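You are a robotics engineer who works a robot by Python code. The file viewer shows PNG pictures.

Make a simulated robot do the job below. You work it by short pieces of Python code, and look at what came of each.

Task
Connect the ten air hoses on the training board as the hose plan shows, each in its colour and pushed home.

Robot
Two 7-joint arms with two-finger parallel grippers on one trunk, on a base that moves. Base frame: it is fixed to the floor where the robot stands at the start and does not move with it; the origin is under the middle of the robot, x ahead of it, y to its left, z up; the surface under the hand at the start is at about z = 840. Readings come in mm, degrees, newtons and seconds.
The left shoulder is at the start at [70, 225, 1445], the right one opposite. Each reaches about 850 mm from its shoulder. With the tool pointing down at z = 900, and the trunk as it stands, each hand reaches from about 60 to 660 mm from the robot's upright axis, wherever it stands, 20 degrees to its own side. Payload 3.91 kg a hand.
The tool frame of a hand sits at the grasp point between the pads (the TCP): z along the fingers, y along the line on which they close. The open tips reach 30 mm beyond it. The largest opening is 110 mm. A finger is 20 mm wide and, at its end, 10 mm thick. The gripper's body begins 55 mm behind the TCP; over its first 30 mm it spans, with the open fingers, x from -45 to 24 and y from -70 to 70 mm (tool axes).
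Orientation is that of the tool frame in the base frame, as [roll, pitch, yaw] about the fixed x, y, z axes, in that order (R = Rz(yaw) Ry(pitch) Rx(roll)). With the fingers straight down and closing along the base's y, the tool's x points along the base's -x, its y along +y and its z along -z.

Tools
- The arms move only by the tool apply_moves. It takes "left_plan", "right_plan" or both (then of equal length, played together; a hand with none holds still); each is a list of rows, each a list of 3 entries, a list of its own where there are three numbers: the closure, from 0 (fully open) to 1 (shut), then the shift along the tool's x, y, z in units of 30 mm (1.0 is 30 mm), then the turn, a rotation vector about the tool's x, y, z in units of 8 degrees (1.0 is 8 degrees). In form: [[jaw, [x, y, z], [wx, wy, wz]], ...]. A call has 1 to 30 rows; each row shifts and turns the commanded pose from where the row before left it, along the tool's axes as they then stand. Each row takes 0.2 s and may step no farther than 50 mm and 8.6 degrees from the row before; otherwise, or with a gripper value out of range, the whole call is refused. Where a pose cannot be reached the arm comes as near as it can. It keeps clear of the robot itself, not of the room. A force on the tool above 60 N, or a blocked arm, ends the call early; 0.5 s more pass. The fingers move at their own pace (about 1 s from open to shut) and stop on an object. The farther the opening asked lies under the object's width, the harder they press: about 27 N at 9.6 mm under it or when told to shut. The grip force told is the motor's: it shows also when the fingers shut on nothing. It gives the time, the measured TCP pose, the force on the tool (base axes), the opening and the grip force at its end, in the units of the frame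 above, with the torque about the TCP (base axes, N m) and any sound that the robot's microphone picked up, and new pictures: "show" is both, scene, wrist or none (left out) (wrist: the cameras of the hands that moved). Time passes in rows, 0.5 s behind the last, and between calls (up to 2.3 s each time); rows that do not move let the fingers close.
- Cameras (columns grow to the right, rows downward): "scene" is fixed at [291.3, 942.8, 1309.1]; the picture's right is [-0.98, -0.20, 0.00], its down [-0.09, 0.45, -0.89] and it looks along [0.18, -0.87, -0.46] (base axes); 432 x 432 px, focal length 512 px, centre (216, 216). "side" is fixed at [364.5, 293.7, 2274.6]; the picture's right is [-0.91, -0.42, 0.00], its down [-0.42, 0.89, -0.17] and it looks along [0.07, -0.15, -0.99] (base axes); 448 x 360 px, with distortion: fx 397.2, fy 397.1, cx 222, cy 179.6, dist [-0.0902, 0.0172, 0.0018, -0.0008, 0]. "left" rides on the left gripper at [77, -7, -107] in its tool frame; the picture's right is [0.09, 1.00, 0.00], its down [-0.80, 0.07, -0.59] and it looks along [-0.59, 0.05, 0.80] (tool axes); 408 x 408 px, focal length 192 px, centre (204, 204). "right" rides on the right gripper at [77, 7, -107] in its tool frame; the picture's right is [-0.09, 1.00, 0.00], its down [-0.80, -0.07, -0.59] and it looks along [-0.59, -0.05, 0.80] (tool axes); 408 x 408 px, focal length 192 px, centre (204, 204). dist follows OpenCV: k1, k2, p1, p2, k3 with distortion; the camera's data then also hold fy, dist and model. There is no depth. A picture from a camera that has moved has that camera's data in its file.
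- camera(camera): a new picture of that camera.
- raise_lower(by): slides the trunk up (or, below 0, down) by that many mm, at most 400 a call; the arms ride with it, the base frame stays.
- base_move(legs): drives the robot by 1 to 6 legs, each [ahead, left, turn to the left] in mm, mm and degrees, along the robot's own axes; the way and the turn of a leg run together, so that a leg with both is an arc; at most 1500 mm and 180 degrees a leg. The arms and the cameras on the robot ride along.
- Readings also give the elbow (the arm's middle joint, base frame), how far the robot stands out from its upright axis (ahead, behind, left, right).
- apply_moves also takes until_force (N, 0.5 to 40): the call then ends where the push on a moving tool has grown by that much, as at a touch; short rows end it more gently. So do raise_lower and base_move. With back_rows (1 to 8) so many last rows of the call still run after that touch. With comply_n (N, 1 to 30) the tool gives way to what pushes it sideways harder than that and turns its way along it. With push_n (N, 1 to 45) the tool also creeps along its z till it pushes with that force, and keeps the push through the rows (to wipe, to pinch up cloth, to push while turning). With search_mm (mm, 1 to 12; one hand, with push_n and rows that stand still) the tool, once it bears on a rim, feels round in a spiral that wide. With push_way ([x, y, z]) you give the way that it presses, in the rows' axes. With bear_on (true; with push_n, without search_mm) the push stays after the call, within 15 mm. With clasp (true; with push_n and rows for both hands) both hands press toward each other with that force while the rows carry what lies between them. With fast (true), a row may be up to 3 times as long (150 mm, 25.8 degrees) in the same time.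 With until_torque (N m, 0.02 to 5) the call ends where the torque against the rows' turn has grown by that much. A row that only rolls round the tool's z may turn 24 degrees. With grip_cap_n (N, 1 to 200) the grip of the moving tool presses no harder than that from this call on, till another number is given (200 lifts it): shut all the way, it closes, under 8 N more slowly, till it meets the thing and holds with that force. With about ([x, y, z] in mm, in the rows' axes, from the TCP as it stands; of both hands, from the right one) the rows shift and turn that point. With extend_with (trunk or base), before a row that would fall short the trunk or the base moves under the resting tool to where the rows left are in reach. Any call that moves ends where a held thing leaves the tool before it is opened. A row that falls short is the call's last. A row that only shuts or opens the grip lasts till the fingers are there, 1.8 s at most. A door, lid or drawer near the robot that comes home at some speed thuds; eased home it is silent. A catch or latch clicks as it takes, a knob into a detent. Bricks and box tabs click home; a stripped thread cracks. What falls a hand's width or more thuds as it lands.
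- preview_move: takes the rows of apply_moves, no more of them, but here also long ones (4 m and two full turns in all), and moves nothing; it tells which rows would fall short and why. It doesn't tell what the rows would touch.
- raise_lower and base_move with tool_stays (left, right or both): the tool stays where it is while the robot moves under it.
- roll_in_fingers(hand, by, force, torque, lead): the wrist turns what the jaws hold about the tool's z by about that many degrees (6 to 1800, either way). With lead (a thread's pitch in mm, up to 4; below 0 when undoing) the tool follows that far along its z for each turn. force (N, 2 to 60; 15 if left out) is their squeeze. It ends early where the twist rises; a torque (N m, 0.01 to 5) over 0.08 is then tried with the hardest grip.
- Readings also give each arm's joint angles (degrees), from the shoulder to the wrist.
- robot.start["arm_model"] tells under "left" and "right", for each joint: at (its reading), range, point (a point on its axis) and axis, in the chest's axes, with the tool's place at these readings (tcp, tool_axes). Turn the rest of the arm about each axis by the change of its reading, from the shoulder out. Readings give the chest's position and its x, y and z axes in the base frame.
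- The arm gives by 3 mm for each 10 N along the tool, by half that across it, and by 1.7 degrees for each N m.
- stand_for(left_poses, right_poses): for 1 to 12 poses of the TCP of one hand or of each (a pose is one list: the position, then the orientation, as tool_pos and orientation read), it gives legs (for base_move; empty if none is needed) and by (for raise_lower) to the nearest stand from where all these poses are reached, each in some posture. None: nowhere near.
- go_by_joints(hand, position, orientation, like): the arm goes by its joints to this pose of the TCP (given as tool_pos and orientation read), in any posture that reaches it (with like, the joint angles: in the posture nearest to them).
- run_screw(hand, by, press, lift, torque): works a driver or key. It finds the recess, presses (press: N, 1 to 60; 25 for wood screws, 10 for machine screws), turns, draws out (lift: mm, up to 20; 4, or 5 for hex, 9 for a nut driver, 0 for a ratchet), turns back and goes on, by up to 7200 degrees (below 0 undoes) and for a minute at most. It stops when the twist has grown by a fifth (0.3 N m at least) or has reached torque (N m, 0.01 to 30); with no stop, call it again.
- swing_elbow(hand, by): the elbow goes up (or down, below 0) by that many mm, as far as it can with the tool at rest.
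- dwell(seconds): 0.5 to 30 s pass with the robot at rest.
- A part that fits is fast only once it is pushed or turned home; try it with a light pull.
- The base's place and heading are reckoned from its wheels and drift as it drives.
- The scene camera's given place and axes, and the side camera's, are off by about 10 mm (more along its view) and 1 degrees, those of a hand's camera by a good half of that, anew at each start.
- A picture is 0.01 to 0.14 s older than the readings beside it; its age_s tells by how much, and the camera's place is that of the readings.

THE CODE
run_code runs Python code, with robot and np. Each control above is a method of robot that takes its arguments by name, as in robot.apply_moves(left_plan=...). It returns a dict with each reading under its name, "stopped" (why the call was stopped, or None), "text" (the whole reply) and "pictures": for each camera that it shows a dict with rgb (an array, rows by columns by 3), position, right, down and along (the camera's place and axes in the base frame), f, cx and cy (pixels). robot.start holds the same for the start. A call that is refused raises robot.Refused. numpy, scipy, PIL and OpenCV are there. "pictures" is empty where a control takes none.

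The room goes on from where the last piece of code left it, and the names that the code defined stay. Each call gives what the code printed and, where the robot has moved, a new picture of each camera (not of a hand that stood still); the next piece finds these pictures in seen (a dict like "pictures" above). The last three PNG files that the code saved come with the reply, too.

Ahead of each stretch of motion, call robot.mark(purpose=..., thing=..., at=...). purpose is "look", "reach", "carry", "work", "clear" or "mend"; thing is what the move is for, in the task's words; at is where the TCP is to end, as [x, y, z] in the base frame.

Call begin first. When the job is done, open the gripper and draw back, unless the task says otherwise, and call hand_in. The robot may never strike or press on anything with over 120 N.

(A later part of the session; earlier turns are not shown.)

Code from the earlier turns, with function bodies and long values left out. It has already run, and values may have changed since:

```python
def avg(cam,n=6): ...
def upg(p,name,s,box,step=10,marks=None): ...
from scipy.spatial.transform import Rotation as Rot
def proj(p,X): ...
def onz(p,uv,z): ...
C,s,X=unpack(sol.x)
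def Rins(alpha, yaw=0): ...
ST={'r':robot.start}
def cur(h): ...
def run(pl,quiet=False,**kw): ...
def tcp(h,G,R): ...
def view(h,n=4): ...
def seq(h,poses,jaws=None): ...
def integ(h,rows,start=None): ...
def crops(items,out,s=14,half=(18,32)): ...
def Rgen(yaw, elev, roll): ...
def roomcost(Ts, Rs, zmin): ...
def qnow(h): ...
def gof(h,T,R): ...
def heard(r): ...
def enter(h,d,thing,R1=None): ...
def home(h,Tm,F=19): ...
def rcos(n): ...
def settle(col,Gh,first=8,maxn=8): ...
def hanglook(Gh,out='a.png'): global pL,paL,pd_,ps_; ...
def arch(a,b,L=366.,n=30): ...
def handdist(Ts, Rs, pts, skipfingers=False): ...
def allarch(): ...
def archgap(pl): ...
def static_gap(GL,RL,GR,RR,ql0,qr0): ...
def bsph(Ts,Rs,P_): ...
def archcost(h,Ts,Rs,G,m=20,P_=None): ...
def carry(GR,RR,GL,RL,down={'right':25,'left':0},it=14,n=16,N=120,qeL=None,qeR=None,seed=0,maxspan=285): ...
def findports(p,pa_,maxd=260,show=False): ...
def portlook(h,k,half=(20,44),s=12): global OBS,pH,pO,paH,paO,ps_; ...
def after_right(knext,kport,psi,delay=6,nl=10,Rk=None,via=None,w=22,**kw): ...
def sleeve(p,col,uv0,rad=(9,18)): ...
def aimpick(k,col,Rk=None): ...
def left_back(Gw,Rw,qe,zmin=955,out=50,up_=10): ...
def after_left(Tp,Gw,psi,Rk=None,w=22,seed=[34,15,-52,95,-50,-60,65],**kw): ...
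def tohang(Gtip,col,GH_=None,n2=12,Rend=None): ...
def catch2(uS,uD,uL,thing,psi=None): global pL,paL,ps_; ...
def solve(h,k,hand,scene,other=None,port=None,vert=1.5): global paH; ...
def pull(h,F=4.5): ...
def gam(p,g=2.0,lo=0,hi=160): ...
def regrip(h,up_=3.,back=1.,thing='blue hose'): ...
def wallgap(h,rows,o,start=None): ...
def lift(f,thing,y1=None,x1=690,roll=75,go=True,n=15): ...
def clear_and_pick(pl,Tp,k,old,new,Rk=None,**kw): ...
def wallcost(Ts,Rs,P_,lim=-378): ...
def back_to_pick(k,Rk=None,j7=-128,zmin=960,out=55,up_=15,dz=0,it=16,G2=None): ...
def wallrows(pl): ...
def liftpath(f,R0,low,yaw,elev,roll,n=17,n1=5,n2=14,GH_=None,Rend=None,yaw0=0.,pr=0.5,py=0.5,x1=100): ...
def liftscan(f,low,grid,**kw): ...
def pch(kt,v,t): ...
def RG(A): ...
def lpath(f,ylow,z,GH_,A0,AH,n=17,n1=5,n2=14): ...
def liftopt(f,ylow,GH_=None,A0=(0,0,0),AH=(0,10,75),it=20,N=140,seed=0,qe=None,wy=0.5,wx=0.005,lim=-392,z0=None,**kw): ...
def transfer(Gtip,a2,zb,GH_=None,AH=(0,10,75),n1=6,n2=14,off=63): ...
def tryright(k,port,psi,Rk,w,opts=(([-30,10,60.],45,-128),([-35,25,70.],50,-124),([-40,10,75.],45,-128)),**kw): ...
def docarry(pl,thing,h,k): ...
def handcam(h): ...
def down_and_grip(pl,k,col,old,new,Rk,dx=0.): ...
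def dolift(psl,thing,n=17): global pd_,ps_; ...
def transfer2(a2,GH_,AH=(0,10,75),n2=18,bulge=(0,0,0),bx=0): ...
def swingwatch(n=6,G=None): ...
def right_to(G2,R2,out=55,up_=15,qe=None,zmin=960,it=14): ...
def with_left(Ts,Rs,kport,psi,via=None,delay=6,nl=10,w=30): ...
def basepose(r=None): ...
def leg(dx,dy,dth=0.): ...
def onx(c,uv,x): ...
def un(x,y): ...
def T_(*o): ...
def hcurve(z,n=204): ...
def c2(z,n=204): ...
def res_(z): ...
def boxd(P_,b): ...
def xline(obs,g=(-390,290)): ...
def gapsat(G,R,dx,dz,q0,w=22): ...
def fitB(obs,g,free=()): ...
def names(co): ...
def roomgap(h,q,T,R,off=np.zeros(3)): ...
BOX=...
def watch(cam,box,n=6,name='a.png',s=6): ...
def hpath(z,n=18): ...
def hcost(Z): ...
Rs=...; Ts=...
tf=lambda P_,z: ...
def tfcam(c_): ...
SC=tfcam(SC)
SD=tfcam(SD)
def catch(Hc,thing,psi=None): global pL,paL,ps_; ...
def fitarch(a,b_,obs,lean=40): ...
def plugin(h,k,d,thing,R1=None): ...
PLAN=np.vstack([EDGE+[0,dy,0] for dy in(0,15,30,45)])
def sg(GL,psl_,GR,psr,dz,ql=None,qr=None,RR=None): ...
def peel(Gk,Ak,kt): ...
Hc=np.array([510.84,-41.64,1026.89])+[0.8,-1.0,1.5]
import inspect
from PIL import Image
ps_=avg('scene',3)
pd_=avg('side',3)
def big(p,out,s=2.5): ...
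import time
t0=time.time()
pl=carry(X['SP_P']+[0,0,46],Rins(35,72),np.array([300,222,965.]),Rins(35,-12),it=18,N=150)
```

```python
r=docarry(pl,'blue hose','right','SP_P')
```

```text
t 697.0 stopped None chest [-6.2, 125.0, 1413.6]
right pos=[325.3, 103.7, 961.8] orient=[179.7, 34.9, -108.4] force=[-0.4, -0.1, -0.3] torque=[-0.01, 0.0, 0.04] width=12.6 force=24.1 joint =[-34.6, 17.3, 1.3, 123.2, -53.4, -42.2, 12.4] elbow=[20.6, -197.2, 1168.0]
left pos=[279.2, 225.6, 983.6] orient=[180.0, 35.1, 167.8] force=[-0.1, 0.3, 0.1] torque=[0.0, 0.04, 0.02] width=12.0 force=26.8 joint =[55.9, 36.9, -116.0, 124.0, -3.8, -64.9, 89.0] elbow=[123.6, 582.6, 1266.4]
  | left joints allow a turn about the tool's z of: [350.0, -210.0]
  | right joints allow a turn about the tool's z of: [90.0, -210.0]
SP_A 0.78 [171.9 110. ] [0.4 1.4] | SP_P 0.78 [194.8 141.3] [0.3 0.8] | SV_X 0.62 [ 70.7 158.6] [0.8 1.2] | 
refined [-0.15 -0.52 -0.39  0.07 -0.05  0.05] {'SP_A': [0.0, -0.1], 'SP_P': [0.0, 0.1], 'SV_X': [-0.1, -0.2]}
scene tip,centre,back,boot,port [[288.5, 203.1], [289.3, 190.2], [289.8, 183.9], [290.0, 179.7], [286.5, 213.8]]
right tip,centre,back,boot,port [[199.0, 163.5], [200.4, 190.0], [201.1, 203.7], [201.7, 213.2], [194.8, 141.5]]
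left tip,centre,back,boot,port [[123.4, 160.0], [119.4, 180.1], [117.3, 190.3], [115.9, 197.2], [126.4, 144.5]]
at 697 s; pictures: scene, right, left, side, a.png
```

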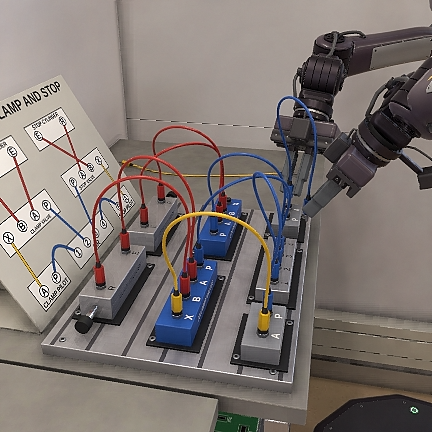

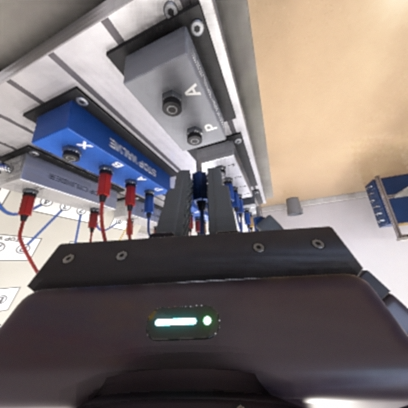

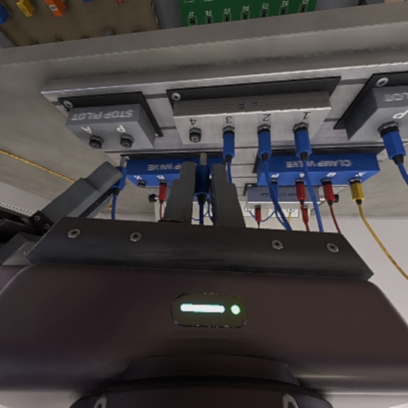

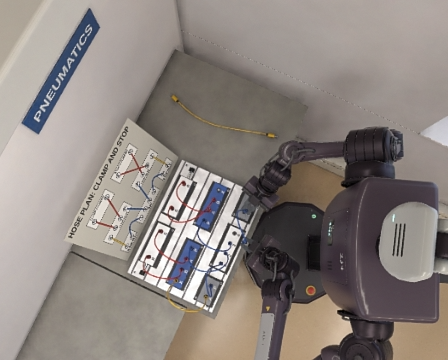

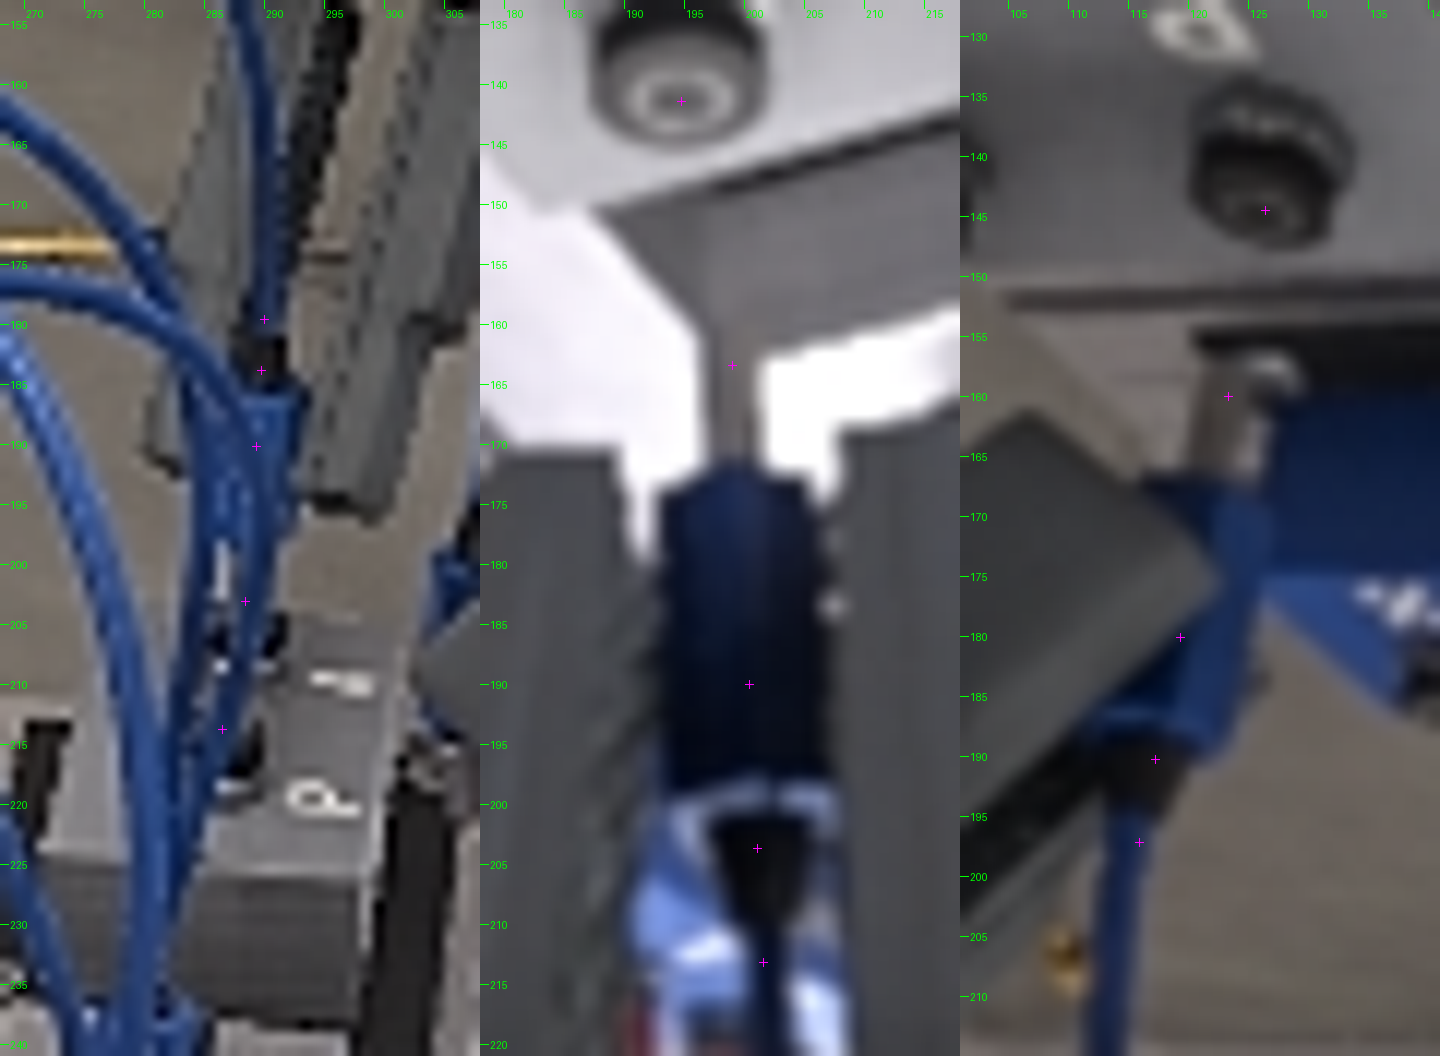

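```python
d=solve('right','SP_P',[(198.7,161.0),(200.9,201.0)],[None,(289.5,185.0)],[(25.5,(123.0,157.7)),(-12.6,(116.4,188.2))],port=(194.8,141.3))
```

```text
plug in hand [-5.67 27.38 -0.93 -0.06 -0.  ] res [ 0.1 -1.2 -0.   0.7  0.9 -0.3  0.8  0.4  0.4  0.9]
to mouth [  2.21  -1.28 -20.12] axis [-0.    0.01 -1.  ] tool by sight - reading [-0.27 -0.14 -0.5 ]
at 697 s; pictures: none, as the robot has not moved
```

```python
ok=plugin('right','SP_P',d+[-0.2,0.1,0],'blue hose')
```

```text
enter: depth 7.5 force [0.1, 0.4, -4.0] [] stopped in row 10 
press: depth 13.1 force [-0.4, 0.9, 0.3] ['heard: snap'] stopped in row 6 (
pull: rose 0.0 force [1.8, 1.5, -1.9] [] stopped in row 3 (
OK ['heard: snap']
at 702 s; pictures: scene, right, side, a.png
```

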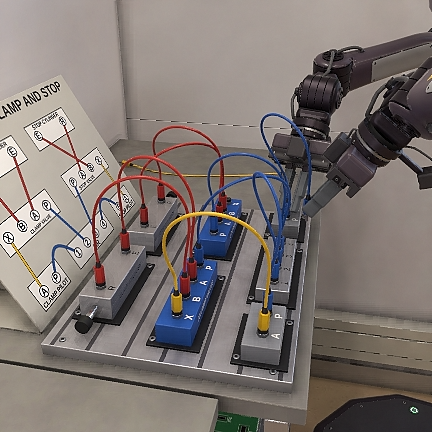

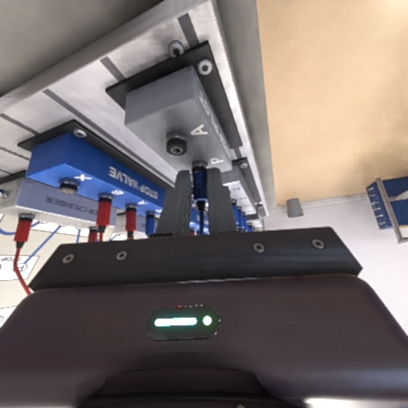

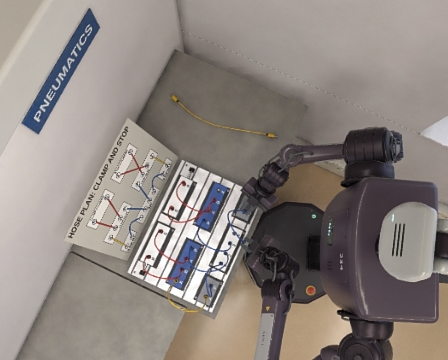

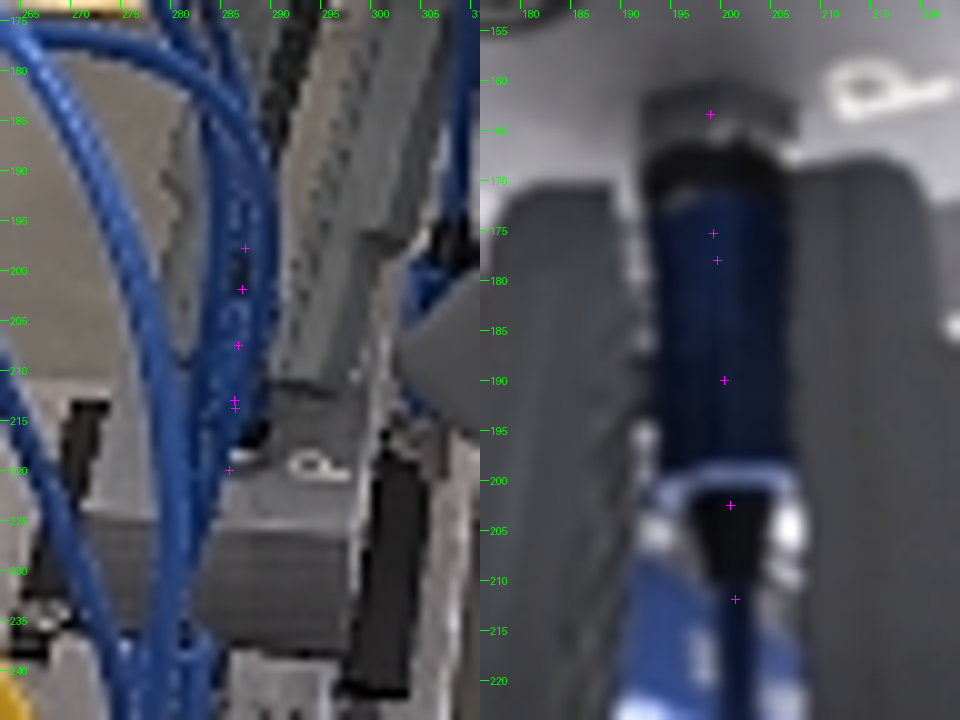

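```python
ps_=avg('scene',4); pd_=avg('side',4)
G=np.array([748,-183,846.]);h_=np.array([np.cos(np.radians(-20)),np.sin(np.radians(-20)),0])
Q=np.array([G+h_*s for s in(25,12.6,0,-12.6,-19)])
crops([(ps_,SC,Q),(pd_,SD,Q)],'a.png',s=14,half=(28,24))
print(proj(SC,Q).round(1),proj(SD,Q).round(1))
```

```text
[[118.5 161.3]
 [122.3 162.2]
 [126.2 163.2]
 [130.2 164.1]
 [132.2 164.6]] [[169.8  93.6]
 [172.1  95.7]
 [174.4  97.8]
 [176.7  99.9]
 [177.9 100.9]]
at 702 s; pictures: a.png
```

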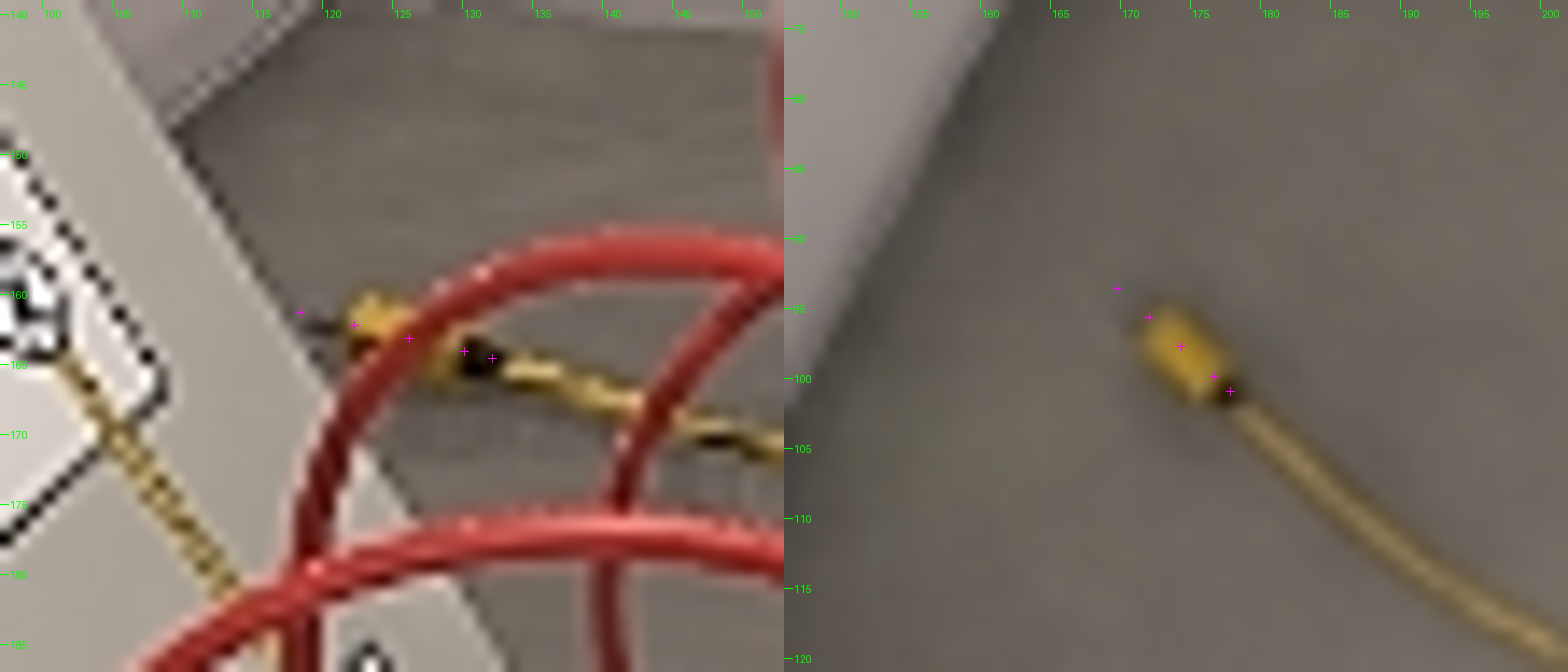

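```python
for uv in [(172.3,96.1),(174.5,98.4),(176.6,100.7),(179,102.7),(184,106.8),(189,111),(195,115.4),(201,119)]:
    print(uv,onz(SD,uv,845.).round(1))
X['f5']=np.array([747.,-182,846]);Rk=Rgen(-21,0,0)
print(tcp('right',X['f5'],Rk),qnow('right'))
```

```text
(172.3, 96.1) [ 758.6 -186.3  845. ]
(174.5, 98.4) [ 746.8 -181.1  845. ]
(176.6, 100.7) [ 735.5 -175.7  845. ]
(179, 102.7) [ 723.6 -171.9  845. ]
(184, 106.8) [ 699.1 -164.3  845. ]
(189, 111) [ 674.5 -156.4  845. ]
(195, 115.4) [ 646.3 -149.3  845. ]
(201, 119) [ 619.4 -145.2  845. ]
[ 731.19 -175.93  867.14] [-34.5  16.7  -0.4 117.1 -47.4 -39.2   4.9]
at 702 s; pictures: none, as the robot has not moved
```

```python
t0=time.time()
pl=tryright('f5','A4',12,Rk,25,opts=(([-30,10,60.],45,-128),([-40,15,70.],50,-110),([-40,10,75.],45,-140)),delay=6,nl=9,via=[326,207,962])
print(time.time()-t0)
```

```text
[-30, 10, 60.0] 22 True
cost 123.0 [  -2.  -29.   82.   23.  -26.    1. -132.   34.  -79.    9.  -37.   16.] want [   8.   34.  -19.   67.   17.  -36. -128.]
[[331, 116, 925], [360, 65, 975], [409, 18, 970], [455, -23, 945], [511, -63, 915], [592, -110, 895], [705, -167, 902]]
right end q [  14.   31.  -21.   55.   16.  -29. -127.] min margin [ 21.  40. 126.  15.  28.  76.  45.] err 0.0 elbow y min -247 z min 1158 end elbow [ 256. -180. 1166.]
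left end q [  42.   24. -103.  109.   -2.  -81.   98.] min margin [107.  47.  31.  20.  79.  32.  74.] err 0.0 elbow y min 517 z min 1199 end elbow [ 124.  517. 1199.]
hose span (of 325) [118, 123, 164, 198, 221, 245, 277, 318, 379, 454, 517]
gap [63, 63, 70, 92, 114, 134, 147, 156, 163, 171, 171, 165, 162, 161, 164, 172, 179, 191, 212, 234, 238, 232] wall -321.0
right to arches [85, 94, 100, 95, 92, 94, 101, 109, 119, 130, 141, 146, 145, 148, 154, 150, 151, 158, 169, 174, 179, 183] tip 103
left to arches [25, 25, 25, 25, 25, 25, 24, 22, 19, 18, 17, 17, 17, 16, 15, 15, 15, 15, 15, 15, 15, 15] tip 37
(22, 'every row is in reach')
right end q [  14.   31.  -21.   55.   16.  -29. -127.] min margin [ 21.  40. 126.  15.  28.  76.  45.] err 0.0 elbow y min -247 z min 1158 end elbow [ 256. -180. 1166.]
left end q [  42.   24. -103.  109.   -2.  -81.   98.] min margin [107.  47.  31.  20.  79.  32.  74.] err 0.0 elbow y min 517 z min 1199 end elbow [ 124.  517. 1199.]
hose span (of 325) [118, 123, 164, 198, 221, 245, 277, 318, 379, 454, 517]
wall (arm, hand) []

19.81309485435486
at 702 s; pictures: scene, side
```

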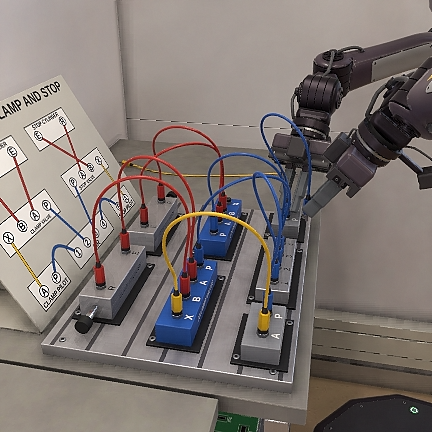

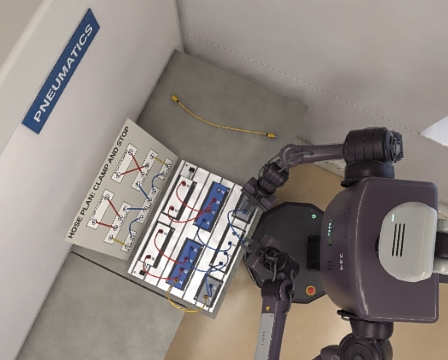

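```python
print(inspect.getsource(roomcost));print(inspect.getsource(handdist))
P_=integ('right',pl['right_plan'])
for T,R in P_:
    pts=T+BOX@R.T if np.ndim(BOX)==2 else None
    i=pts[:,2].argmin();print(gof('right',T,R).round(),R[:,2].round(2),'lowest',pts[i].round(),'ymin',pts[:,1].min().round())
Ts=np.array([p[0] for p in P_]);Rs=np.array([p[1] for p in P_]);print(handdist(Ts,Rs,PLAN).round())
```

```text
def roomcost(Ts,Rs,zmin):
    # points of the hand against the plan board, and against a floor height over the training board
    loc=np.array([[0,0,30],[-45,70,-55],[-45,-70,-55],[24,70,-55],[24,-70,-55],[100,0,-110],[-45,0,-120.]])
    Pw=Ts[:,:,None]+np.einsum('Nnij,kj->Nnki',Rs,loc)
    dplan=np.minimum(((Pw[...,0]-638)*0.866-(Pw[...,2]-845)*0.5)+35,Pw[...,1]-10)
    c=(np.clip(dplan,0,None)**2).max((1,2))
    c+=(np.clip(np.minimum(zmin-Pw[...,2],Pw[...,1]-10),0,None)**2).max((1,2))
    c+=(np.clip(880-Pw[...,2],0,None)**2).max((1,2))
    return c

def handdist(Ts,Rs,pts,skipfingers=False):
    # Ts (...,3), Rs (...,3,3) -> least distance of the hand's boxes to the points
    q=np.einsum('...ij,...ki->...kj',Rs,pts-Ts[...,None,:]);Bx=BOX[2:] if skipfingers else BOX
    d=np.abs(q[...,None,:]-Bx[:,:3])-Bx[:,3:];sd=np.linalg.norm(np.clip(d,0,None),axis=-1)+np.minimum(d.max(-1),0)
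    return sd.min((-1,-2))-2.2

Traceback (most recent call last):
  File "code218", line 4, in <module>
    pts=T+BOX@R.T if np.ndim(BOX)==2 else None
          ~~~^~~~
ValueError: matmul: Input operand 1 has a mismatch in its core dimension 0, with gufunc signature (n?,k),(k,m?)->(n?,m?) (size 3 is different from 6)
at 702 s; pictures: none, as the robot has not moved
```

```python
import itertools
CORN=np.array([b[:3]+np.array(s)*b[3:] for b in BOX for s in itertools.product((-1,1),repeat=3)])
for T,R in P_:
    pts=T+CORN@R.T
    i=pts[:,2].argmin();print(gof('right',T,R).round(),R[:,2].round(2),'lowest',pts[i].round(),'ymin',pts[:,1].min().round())
Ts=np.array([p[0] for p in P_]);Rs=np.array([p[1] for p in P_]);print(handdist(Ts,Rs,PLAN).round())
```

```text
[333. 122. 912.] [ 0.18  0.55 -0.82] lowest [349. 104. 898.] ymin -54.0
[331. 116. 925.] [ 0.18  0.55 -0.82] lowest [347.  98. 912.] ymin -60.0
[328. 102. 953.] [ 0.18  0.55 -0.82] lowest [344.  84. 939.] ymin -74.0
[341.  83. 970.] [ 0.23  0.54 -0.81] lowest [319.  76. 954.] ymin -94.0
[360.  65. 975.] [ 0.29  0.53 -0.8 ] lowest [340.  56. 958.] ymin -111.0
[378.  48. 976.] [ 0.35  0.5  -0.79] lowest [360.  37. 957.] ymin -126.0
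[394.  32. 975.] [ 0.41  0.47 -0.78] lowest [379.  20. 954.] ymin -138.0
[409.  18. 970.] [ 0.48  0.43 -0.77] lowest [398.   3. 950.] ymin -148.0
[424.   4. 963.] [ 0.54  0.38 -0.75] lowest [415. -13. 943.] ymin -158.0
[439. -10. 955.] [ 0.59  0.33 -0.73] lowest [433. -29. 936.] ymin -165.0
[455. -23. 945.] [ 0.65  0.27 -0.71] lowest [443. -26. 928.] ymin -171.0
[472. -36. 935.] [ 0.69  0.21 -0.69] lowest [461. -41. 917.] ymin -174.0
[491. -49. 925.] [ 0.73  0.15 -0.66] lowest [481. -57. 907.] ymin -176.0
[511. -63. 915.] [ 0.77  0.08 -0.64] lowest [503. -73. 897.] ymin -176.0
[535. -78. 906.] [ 0.79  0.02 -0.61] lowest [528. -90. 890.] ymin -174.0
[562. -93. 899.] [ 0.81 -0.05 -0.59] lowest [ 555. -108.  885.] ymin -174.0
[ 592. -110.  895.] [ 0.81 -0.11 -0.57] lowest [ 586. -126.  883.] ymin -175.0
[ 627. -128.  894.] [ 0.81 -0.17 -0.56] lowest [ 621. -146.  884.] ymin -188.0
[ 667. -148.  897.] [ 0.8  -0.23 -0.56] lowest [ 661. -167.  890.] ymin -202.0
[ 705. -167.  902.] [ 0.77 -0.28 -0.57] lowest [ 699. -187.  897.] ymin -214.0
[ 727. -178.  890.] [ 0.76 -0.29 -0.57] lowest [ 736. -159.  886.] ymin -224.0
[ 735. -182.  878.] [ 0.76 -0.29 -0.57] lowest [ 744. -163.  874.] ymin -228.0
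[288. 296. 310. 302. 286. 271. 257. 244. 231. 218. 205. 192. 176. 161. 147. 137. 134. 126. 110. 108. 111. 113.]
at 702 s; pictures: none, as the robot has not moved
```

```python
r=docarry(pl,'blue hose','left','A4')
```

```text
t 708.2 stopped None chest [-4.4, 125.4, 1412.4]
right pos=[720.8, -175.2, 894.0] orient=[-179.6, -54.8, -21.1] force=[-0.8, -1.2, -0.2] torque=[0.02, 0.01, 0.02] width=24.8 force=0.0 joint =[14.3, 32.1, -22.5, 55.1, 16.0, -29.4, -124.7] elbow=[258.6, -186.2, 1167.2]
left pos=[315.6, 199.8, 953.5] orient=[179.8, 34.8, -168.0] force=[-0.3, 0.8, 0.3] torque=[-0.02, 0.05, -0.03] width=12.0 force=27.2 joint =[41.3, 23.6, -103.5, 109.4, -0.8, -81.2, 97.5] elbow=[125.1, 517.7, 1199.1]
  | left joints allow a turn about the tool's z of: [280.0, -190.0]
  | right joints allow a turn about the tool's z of: [360.0, -150.0]
A4 0.77 [205.7 139.4] [0.6 1.9] | SP_A 0.76 [ 42.  105.4] [1.8 2.5] | 
refined [-0.32 -0.89 -0.62  0.13 -0.06  0.01] {'A4': [-0.0, -0.2], 'SP_A': [-0.1, -0.1]}
scene tip,centre,back,boot,port [[282.7, 228.8], [283.6, 215.2], [284.0, 208.6], [284.3, 204.1], [281.7, 238.3]]
left tip,centre,back,boot,port [[203.9, 155.8], [202.5, 182.3], [201.7, 196.0], [201.2, 205.5], [205.7, 139.2]]
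at 708 s; pictures: scene, right, left, side, a.png
```

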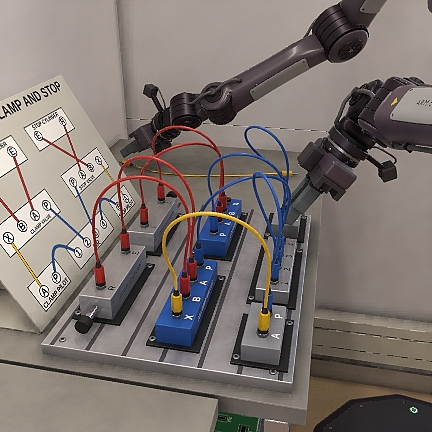

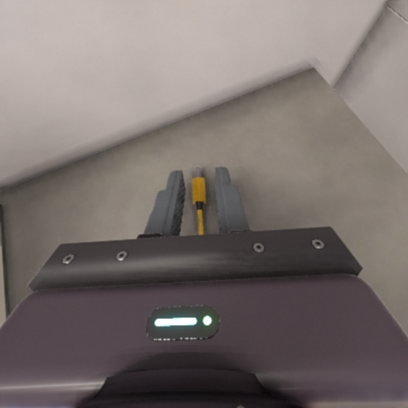

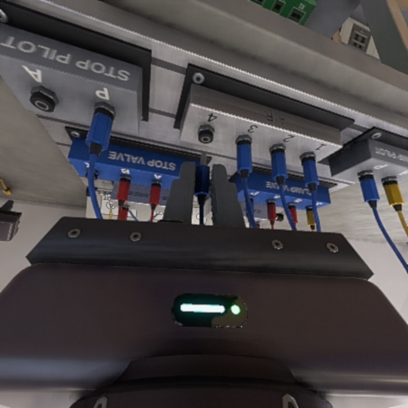

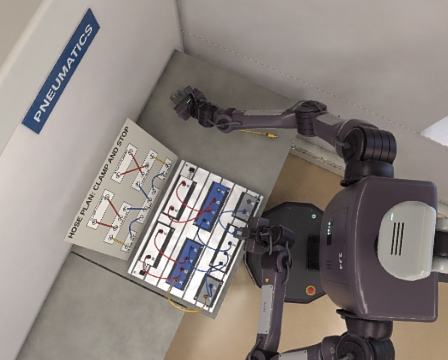

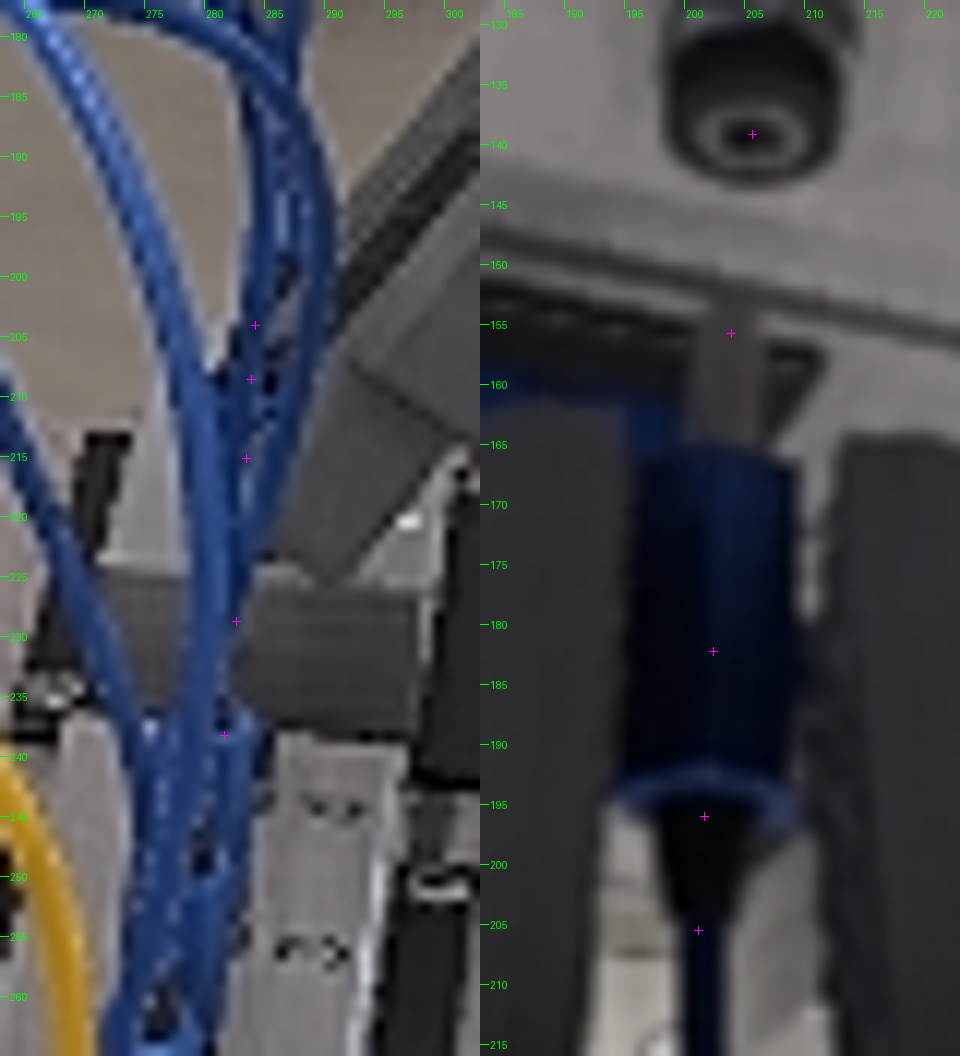

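```python
d=solve('left','A4',[(203.5,154.4),(201.6,195.0)],[None,None],None,port=(205.7,139.3),vert=1.5)
```

```text
plug in hand [-5.6  28.57 -0.47 -0.17 -0.  ] res [ 0.4 -0.2 -0.1  0.3]
to mouth [ -0.58   0.94 -16.01] axis [ 0.  0. -1.] tool by sight - reading [ 0.24 -0.84  0.14]
at 708 s; pictures: none, as the robot has not moved
```

```python
ok=plugin('left','A4',d,'blue hose')
```

```text
enter: depth -0.0 force [1.4, -0.4, 0.9] [] stopped in row 7 (
t 713.1 stopped stopped in row 2 (left hand): it sank and bears again, or is held from two sides; the commanded pose is now the measured one chest [-3.9, 125.4, 1412.2]
left pos=[314.8, 198.4, 925.6] orient=[179.2, 36.4, -167.9] force=[0.2, -0.8, 2.2] torque=[0.0, 0.01, 0.02] width=12.0 force=27.4 joint =[44.8, 20.1, -111.8, 103.9, 4.4, -79.0, 100.5] elbow=[143.1, 505.7, 1203.2]
  | left joints allow a turn about the tool's z of: [230.0, -190.0]
  | the left tool went since the first touch: [0.0, -0.6, -12.8]
  | heard: snap
  | stopped in row 2 (left hand): it sank and bears again, or is held from two sides; the commanded pose is now the measured one
moved [ -0.7  -0.8 -11.9] depth 11.89424619863803
pull: rose 10.2 force [-1.2, 2.0, 0.3] ['heard: pop'] NOT STOPPED
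NOT OK ['heard: snap']
at 715 s; pictures: scene, left, side, a.png
```

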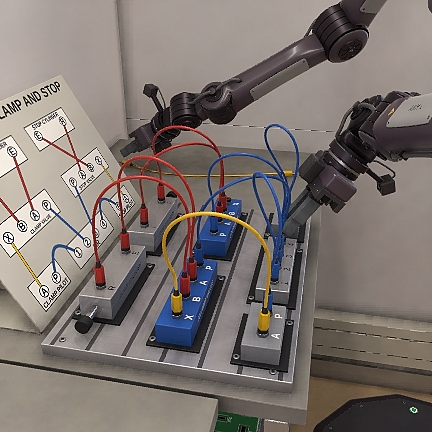

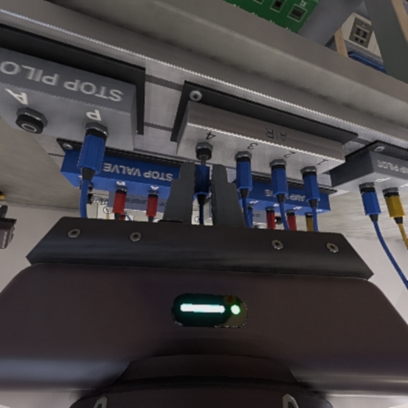

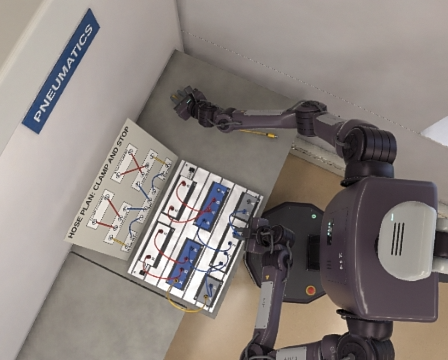

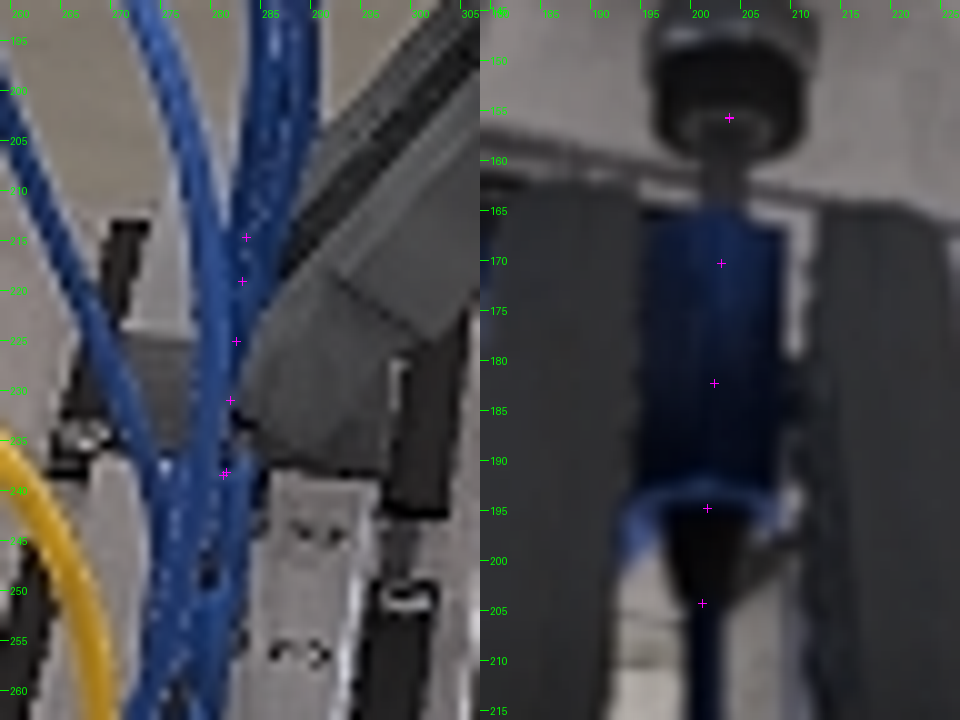

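```python
print(ST['Tm'],cur('left'))
```

```text
[315.02 200.74 937.49] (array([315.1, 199.3, 935.8]), array([[-0.78, -0.22,  0.58],
       [-0.17,  0.98,  0.14],
       [-0.6 ,  0.01, -0.8 ]]))
at 715 s; pictures: none, as the robot has not moved
```

```python
T,R=cur('left');tl=np.array([-5.6,-0.17,28.57])+25.4*np.array([np.sin(np.radians(34.6)),0,np.cos(np.radians(34.6))])
tip=T+R@tl;R1=Rins(35,12);T1=tip-R1@tl;print('tip',tip,'T1',T1)
Tm=np.array([T1[0],T1[1],ST['Tm'][2]]);Tup=Tm+[0,0,4.5]
robot.mark(purpose='mend',thing='blue hose',at=list(Tup))
r=run(seq('left',[(T+[0,0,3.],R),(Tup,R1)]),quiet=True);print(cur('left')[0],r['left_force'],heard(r))
ok=plugin('left','A4',Tm-cur('left')[0],'blue hose',R1)
```

```text
tip [336.91 204.51 890.82] T1 [316.18 200.28 936.41]
[317.4 199.9 939.1] [0.2, -0.4, 0.0] []
enter: depth 6.7 force [0.0, -0.5, 0.1] [] stopped in row 7 (
press: depth 12.4 force [0.0, -1.0, 0.9] ['heard: snap'] stopped in row 6 (
pull: rose 7.7 force [-0.6, -2.2, -0.4] [] NOT STOPPED
NOT OK ['heard: snap']
at 722 s; pictures: scene, left, side, a.png
```

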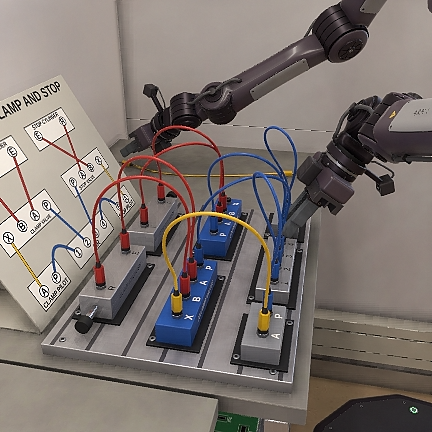

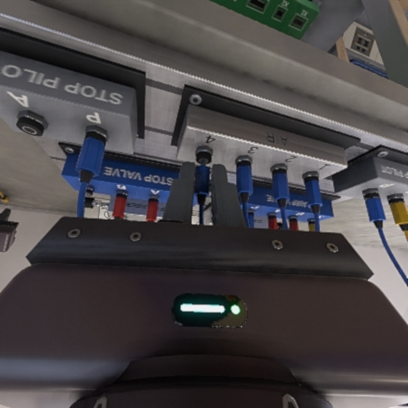

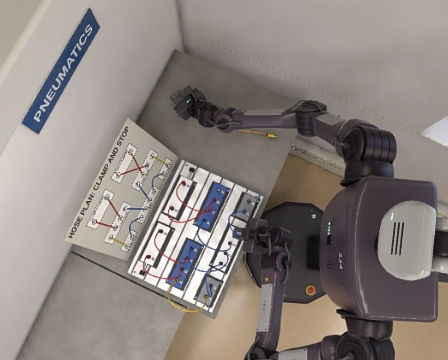

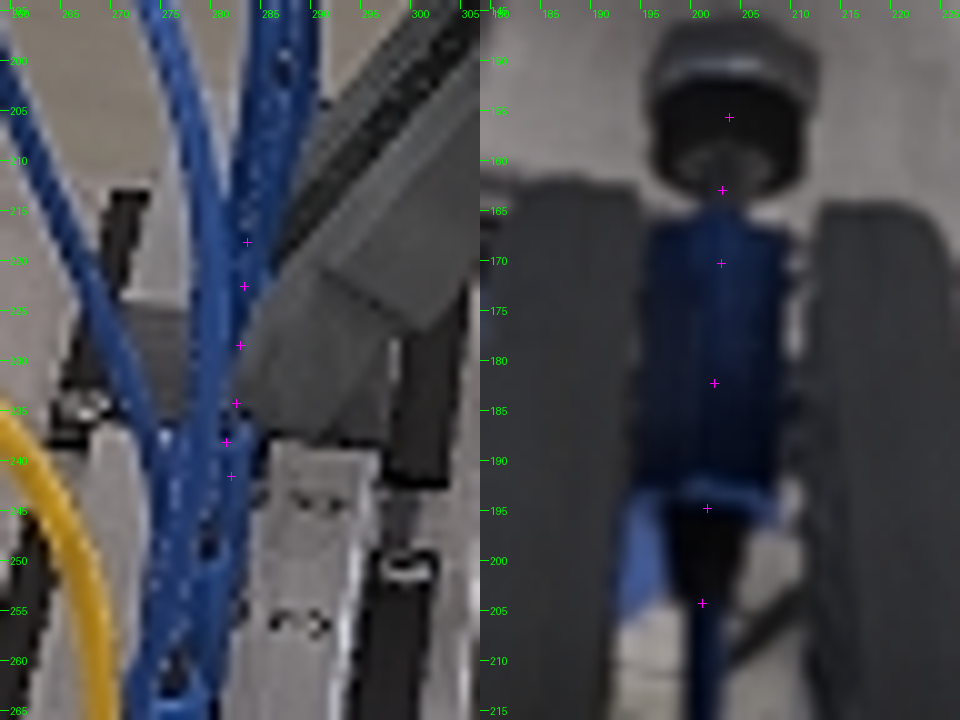

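```python
T,R=cur('left');print(T,Rot.from_matrix(R).as_euler('xyz',degrees=True));Tin=T.copy()
Tup=np.array([T[0],T[1]-0.3,ST['Tm'][2]+15])
robot.mark(purpose='mend',thing='blue hose',at=list(Tup))
r=run(seq('left',[(T+[0,0,5.],R),(T+[0,0,13.],R),(Tup,R1)]),quiet=True);print(cur('left')[0],r['left_force'],heard(r))
portlook('left','A4')
p,_=view('left',4);upg(p,'b.png',7,(160,115,290,225))
```

```text
[317.  200.2 932.8] [-179.7   34.8 -168. ]
[316.9 202.7 952.7] [-0.4, 0.5, 0.9] ['heard: pop']
A4 0.67 [203.2 139.9] [1.2 1.1] | SP_A 0.79 [ 37.1 105.9] [2.4 1.6] | 
refined [-0.66 -0.47 -0.51  0.07 -0.11 -0.  ] {'A4': [-0.1, -0.1], 'SP_A': [-0.1, -0.1]}
scene tip,centre,back,boot,port [[282.2, 230.3], [283.2, 216.8], [283.6, 210.2], [283.9, 205.7], [281.7, 238.3]]
left tip,centre,back,boot,port [[203.9, 155.8], [202.5, 182.3], [201.7, 196.0], [201.2, 205.5], [203.1, 139.8]]
at 723 s; pictures: scene, left, side, a.png, b.png
```

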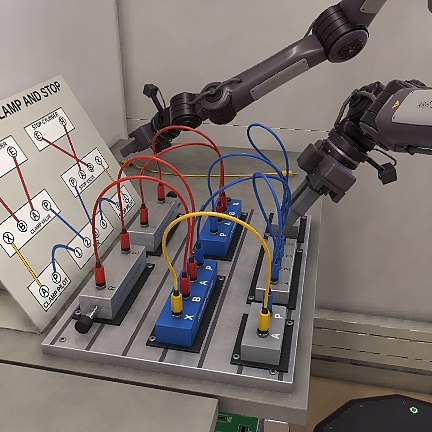

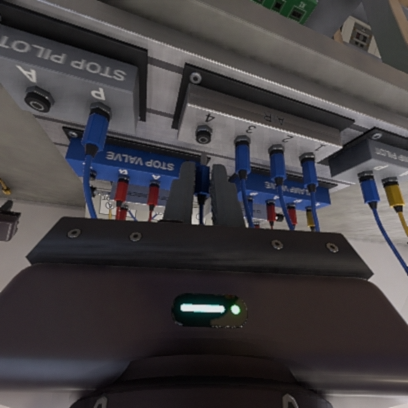

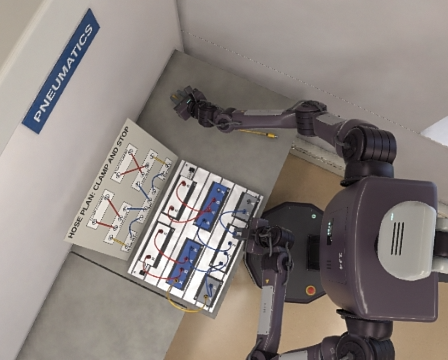

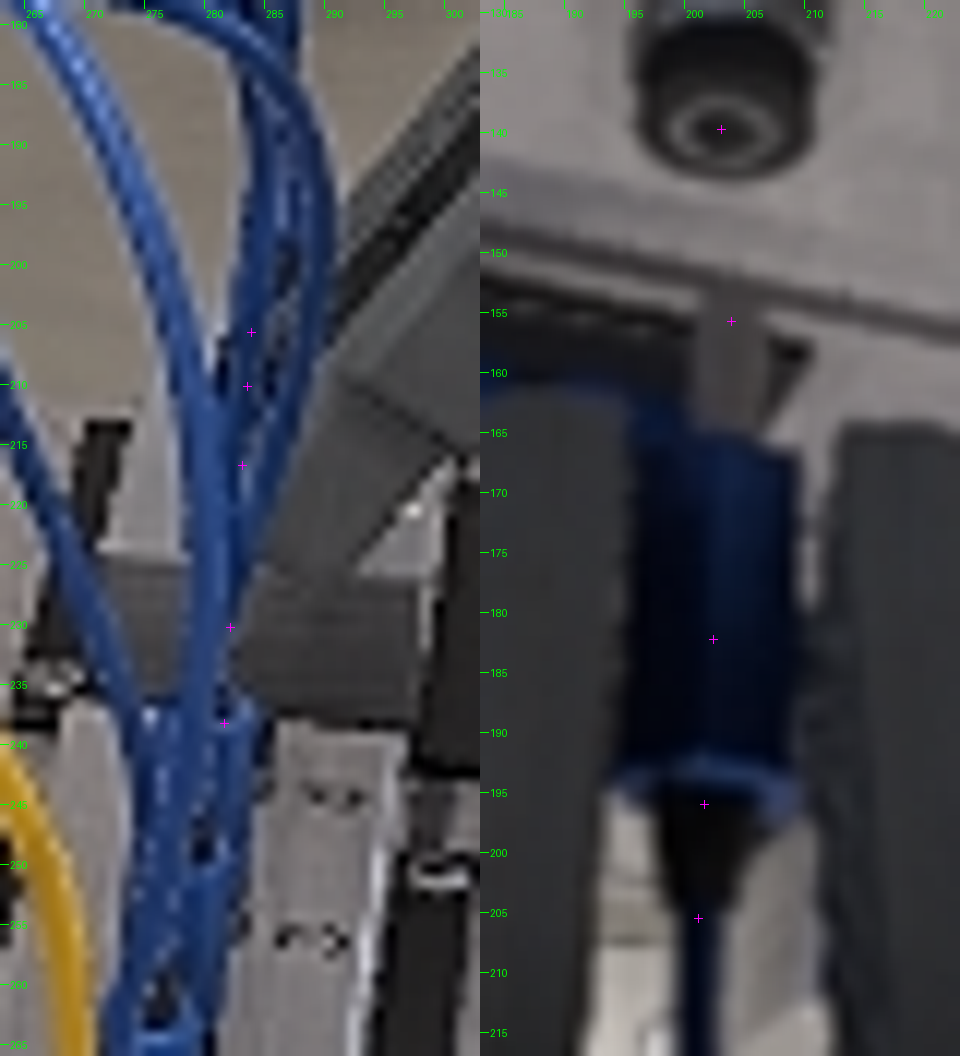

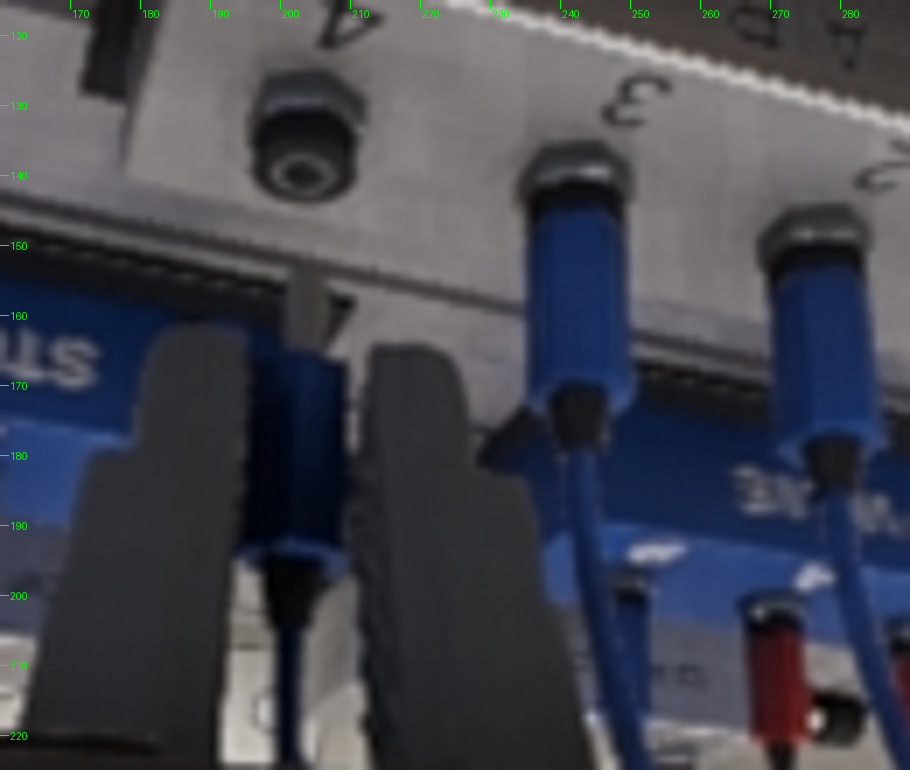

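```python
d=solve('left','A4',[(203.7,154.3),(201.6,194.6)],[None,None],None,port=(203.1,139.8),vert=1.5)
T,R=cur('left');print(T,T+d,Rot.from_matrix(R).as_euler('xyz',degrees=True),Tin)
```

```text
plug in hand [-5.6  29.   -0.64 -0.11 -0.  ] res [ 0.2 -0.3  0.   0.5]
to mouth [ -1.23  -1.74 -14.06] axis [ 0.01  0.   -1.  ] tool by sight - reading [-0.89 -1.12 -0.72]
[316.9 202.7 952.7] [315.67 200.96 938.64] [-179.9   35.  -167.9] [317.  200.2 932.8]
at 723 s; pictures: none, as the robot has not moved
```

```python
d2=np.array([316.1,200.7,938.2])-T
Tm,dep=enter('left',d2,'blue hose',Rins(35,12));ST['Tm']=Tm;print(cur('left')[0])
if dep>=4:
    dep,hd,r=home('left',Tm,23);print(cur('left')[0],r['left_orient'] if 'left_orient' in r else '',r['text'][:900])
p,_=view('left',4);upg(p,'b.png',7,(160,135,290,235))
```

```text
enter: depth 1.6 force [1.8, 1.0, 0.0] [] stopped in row 7 (
[316.7 199.4 936.6]
at 725 s; pictures: scene, left, side, b.png
```

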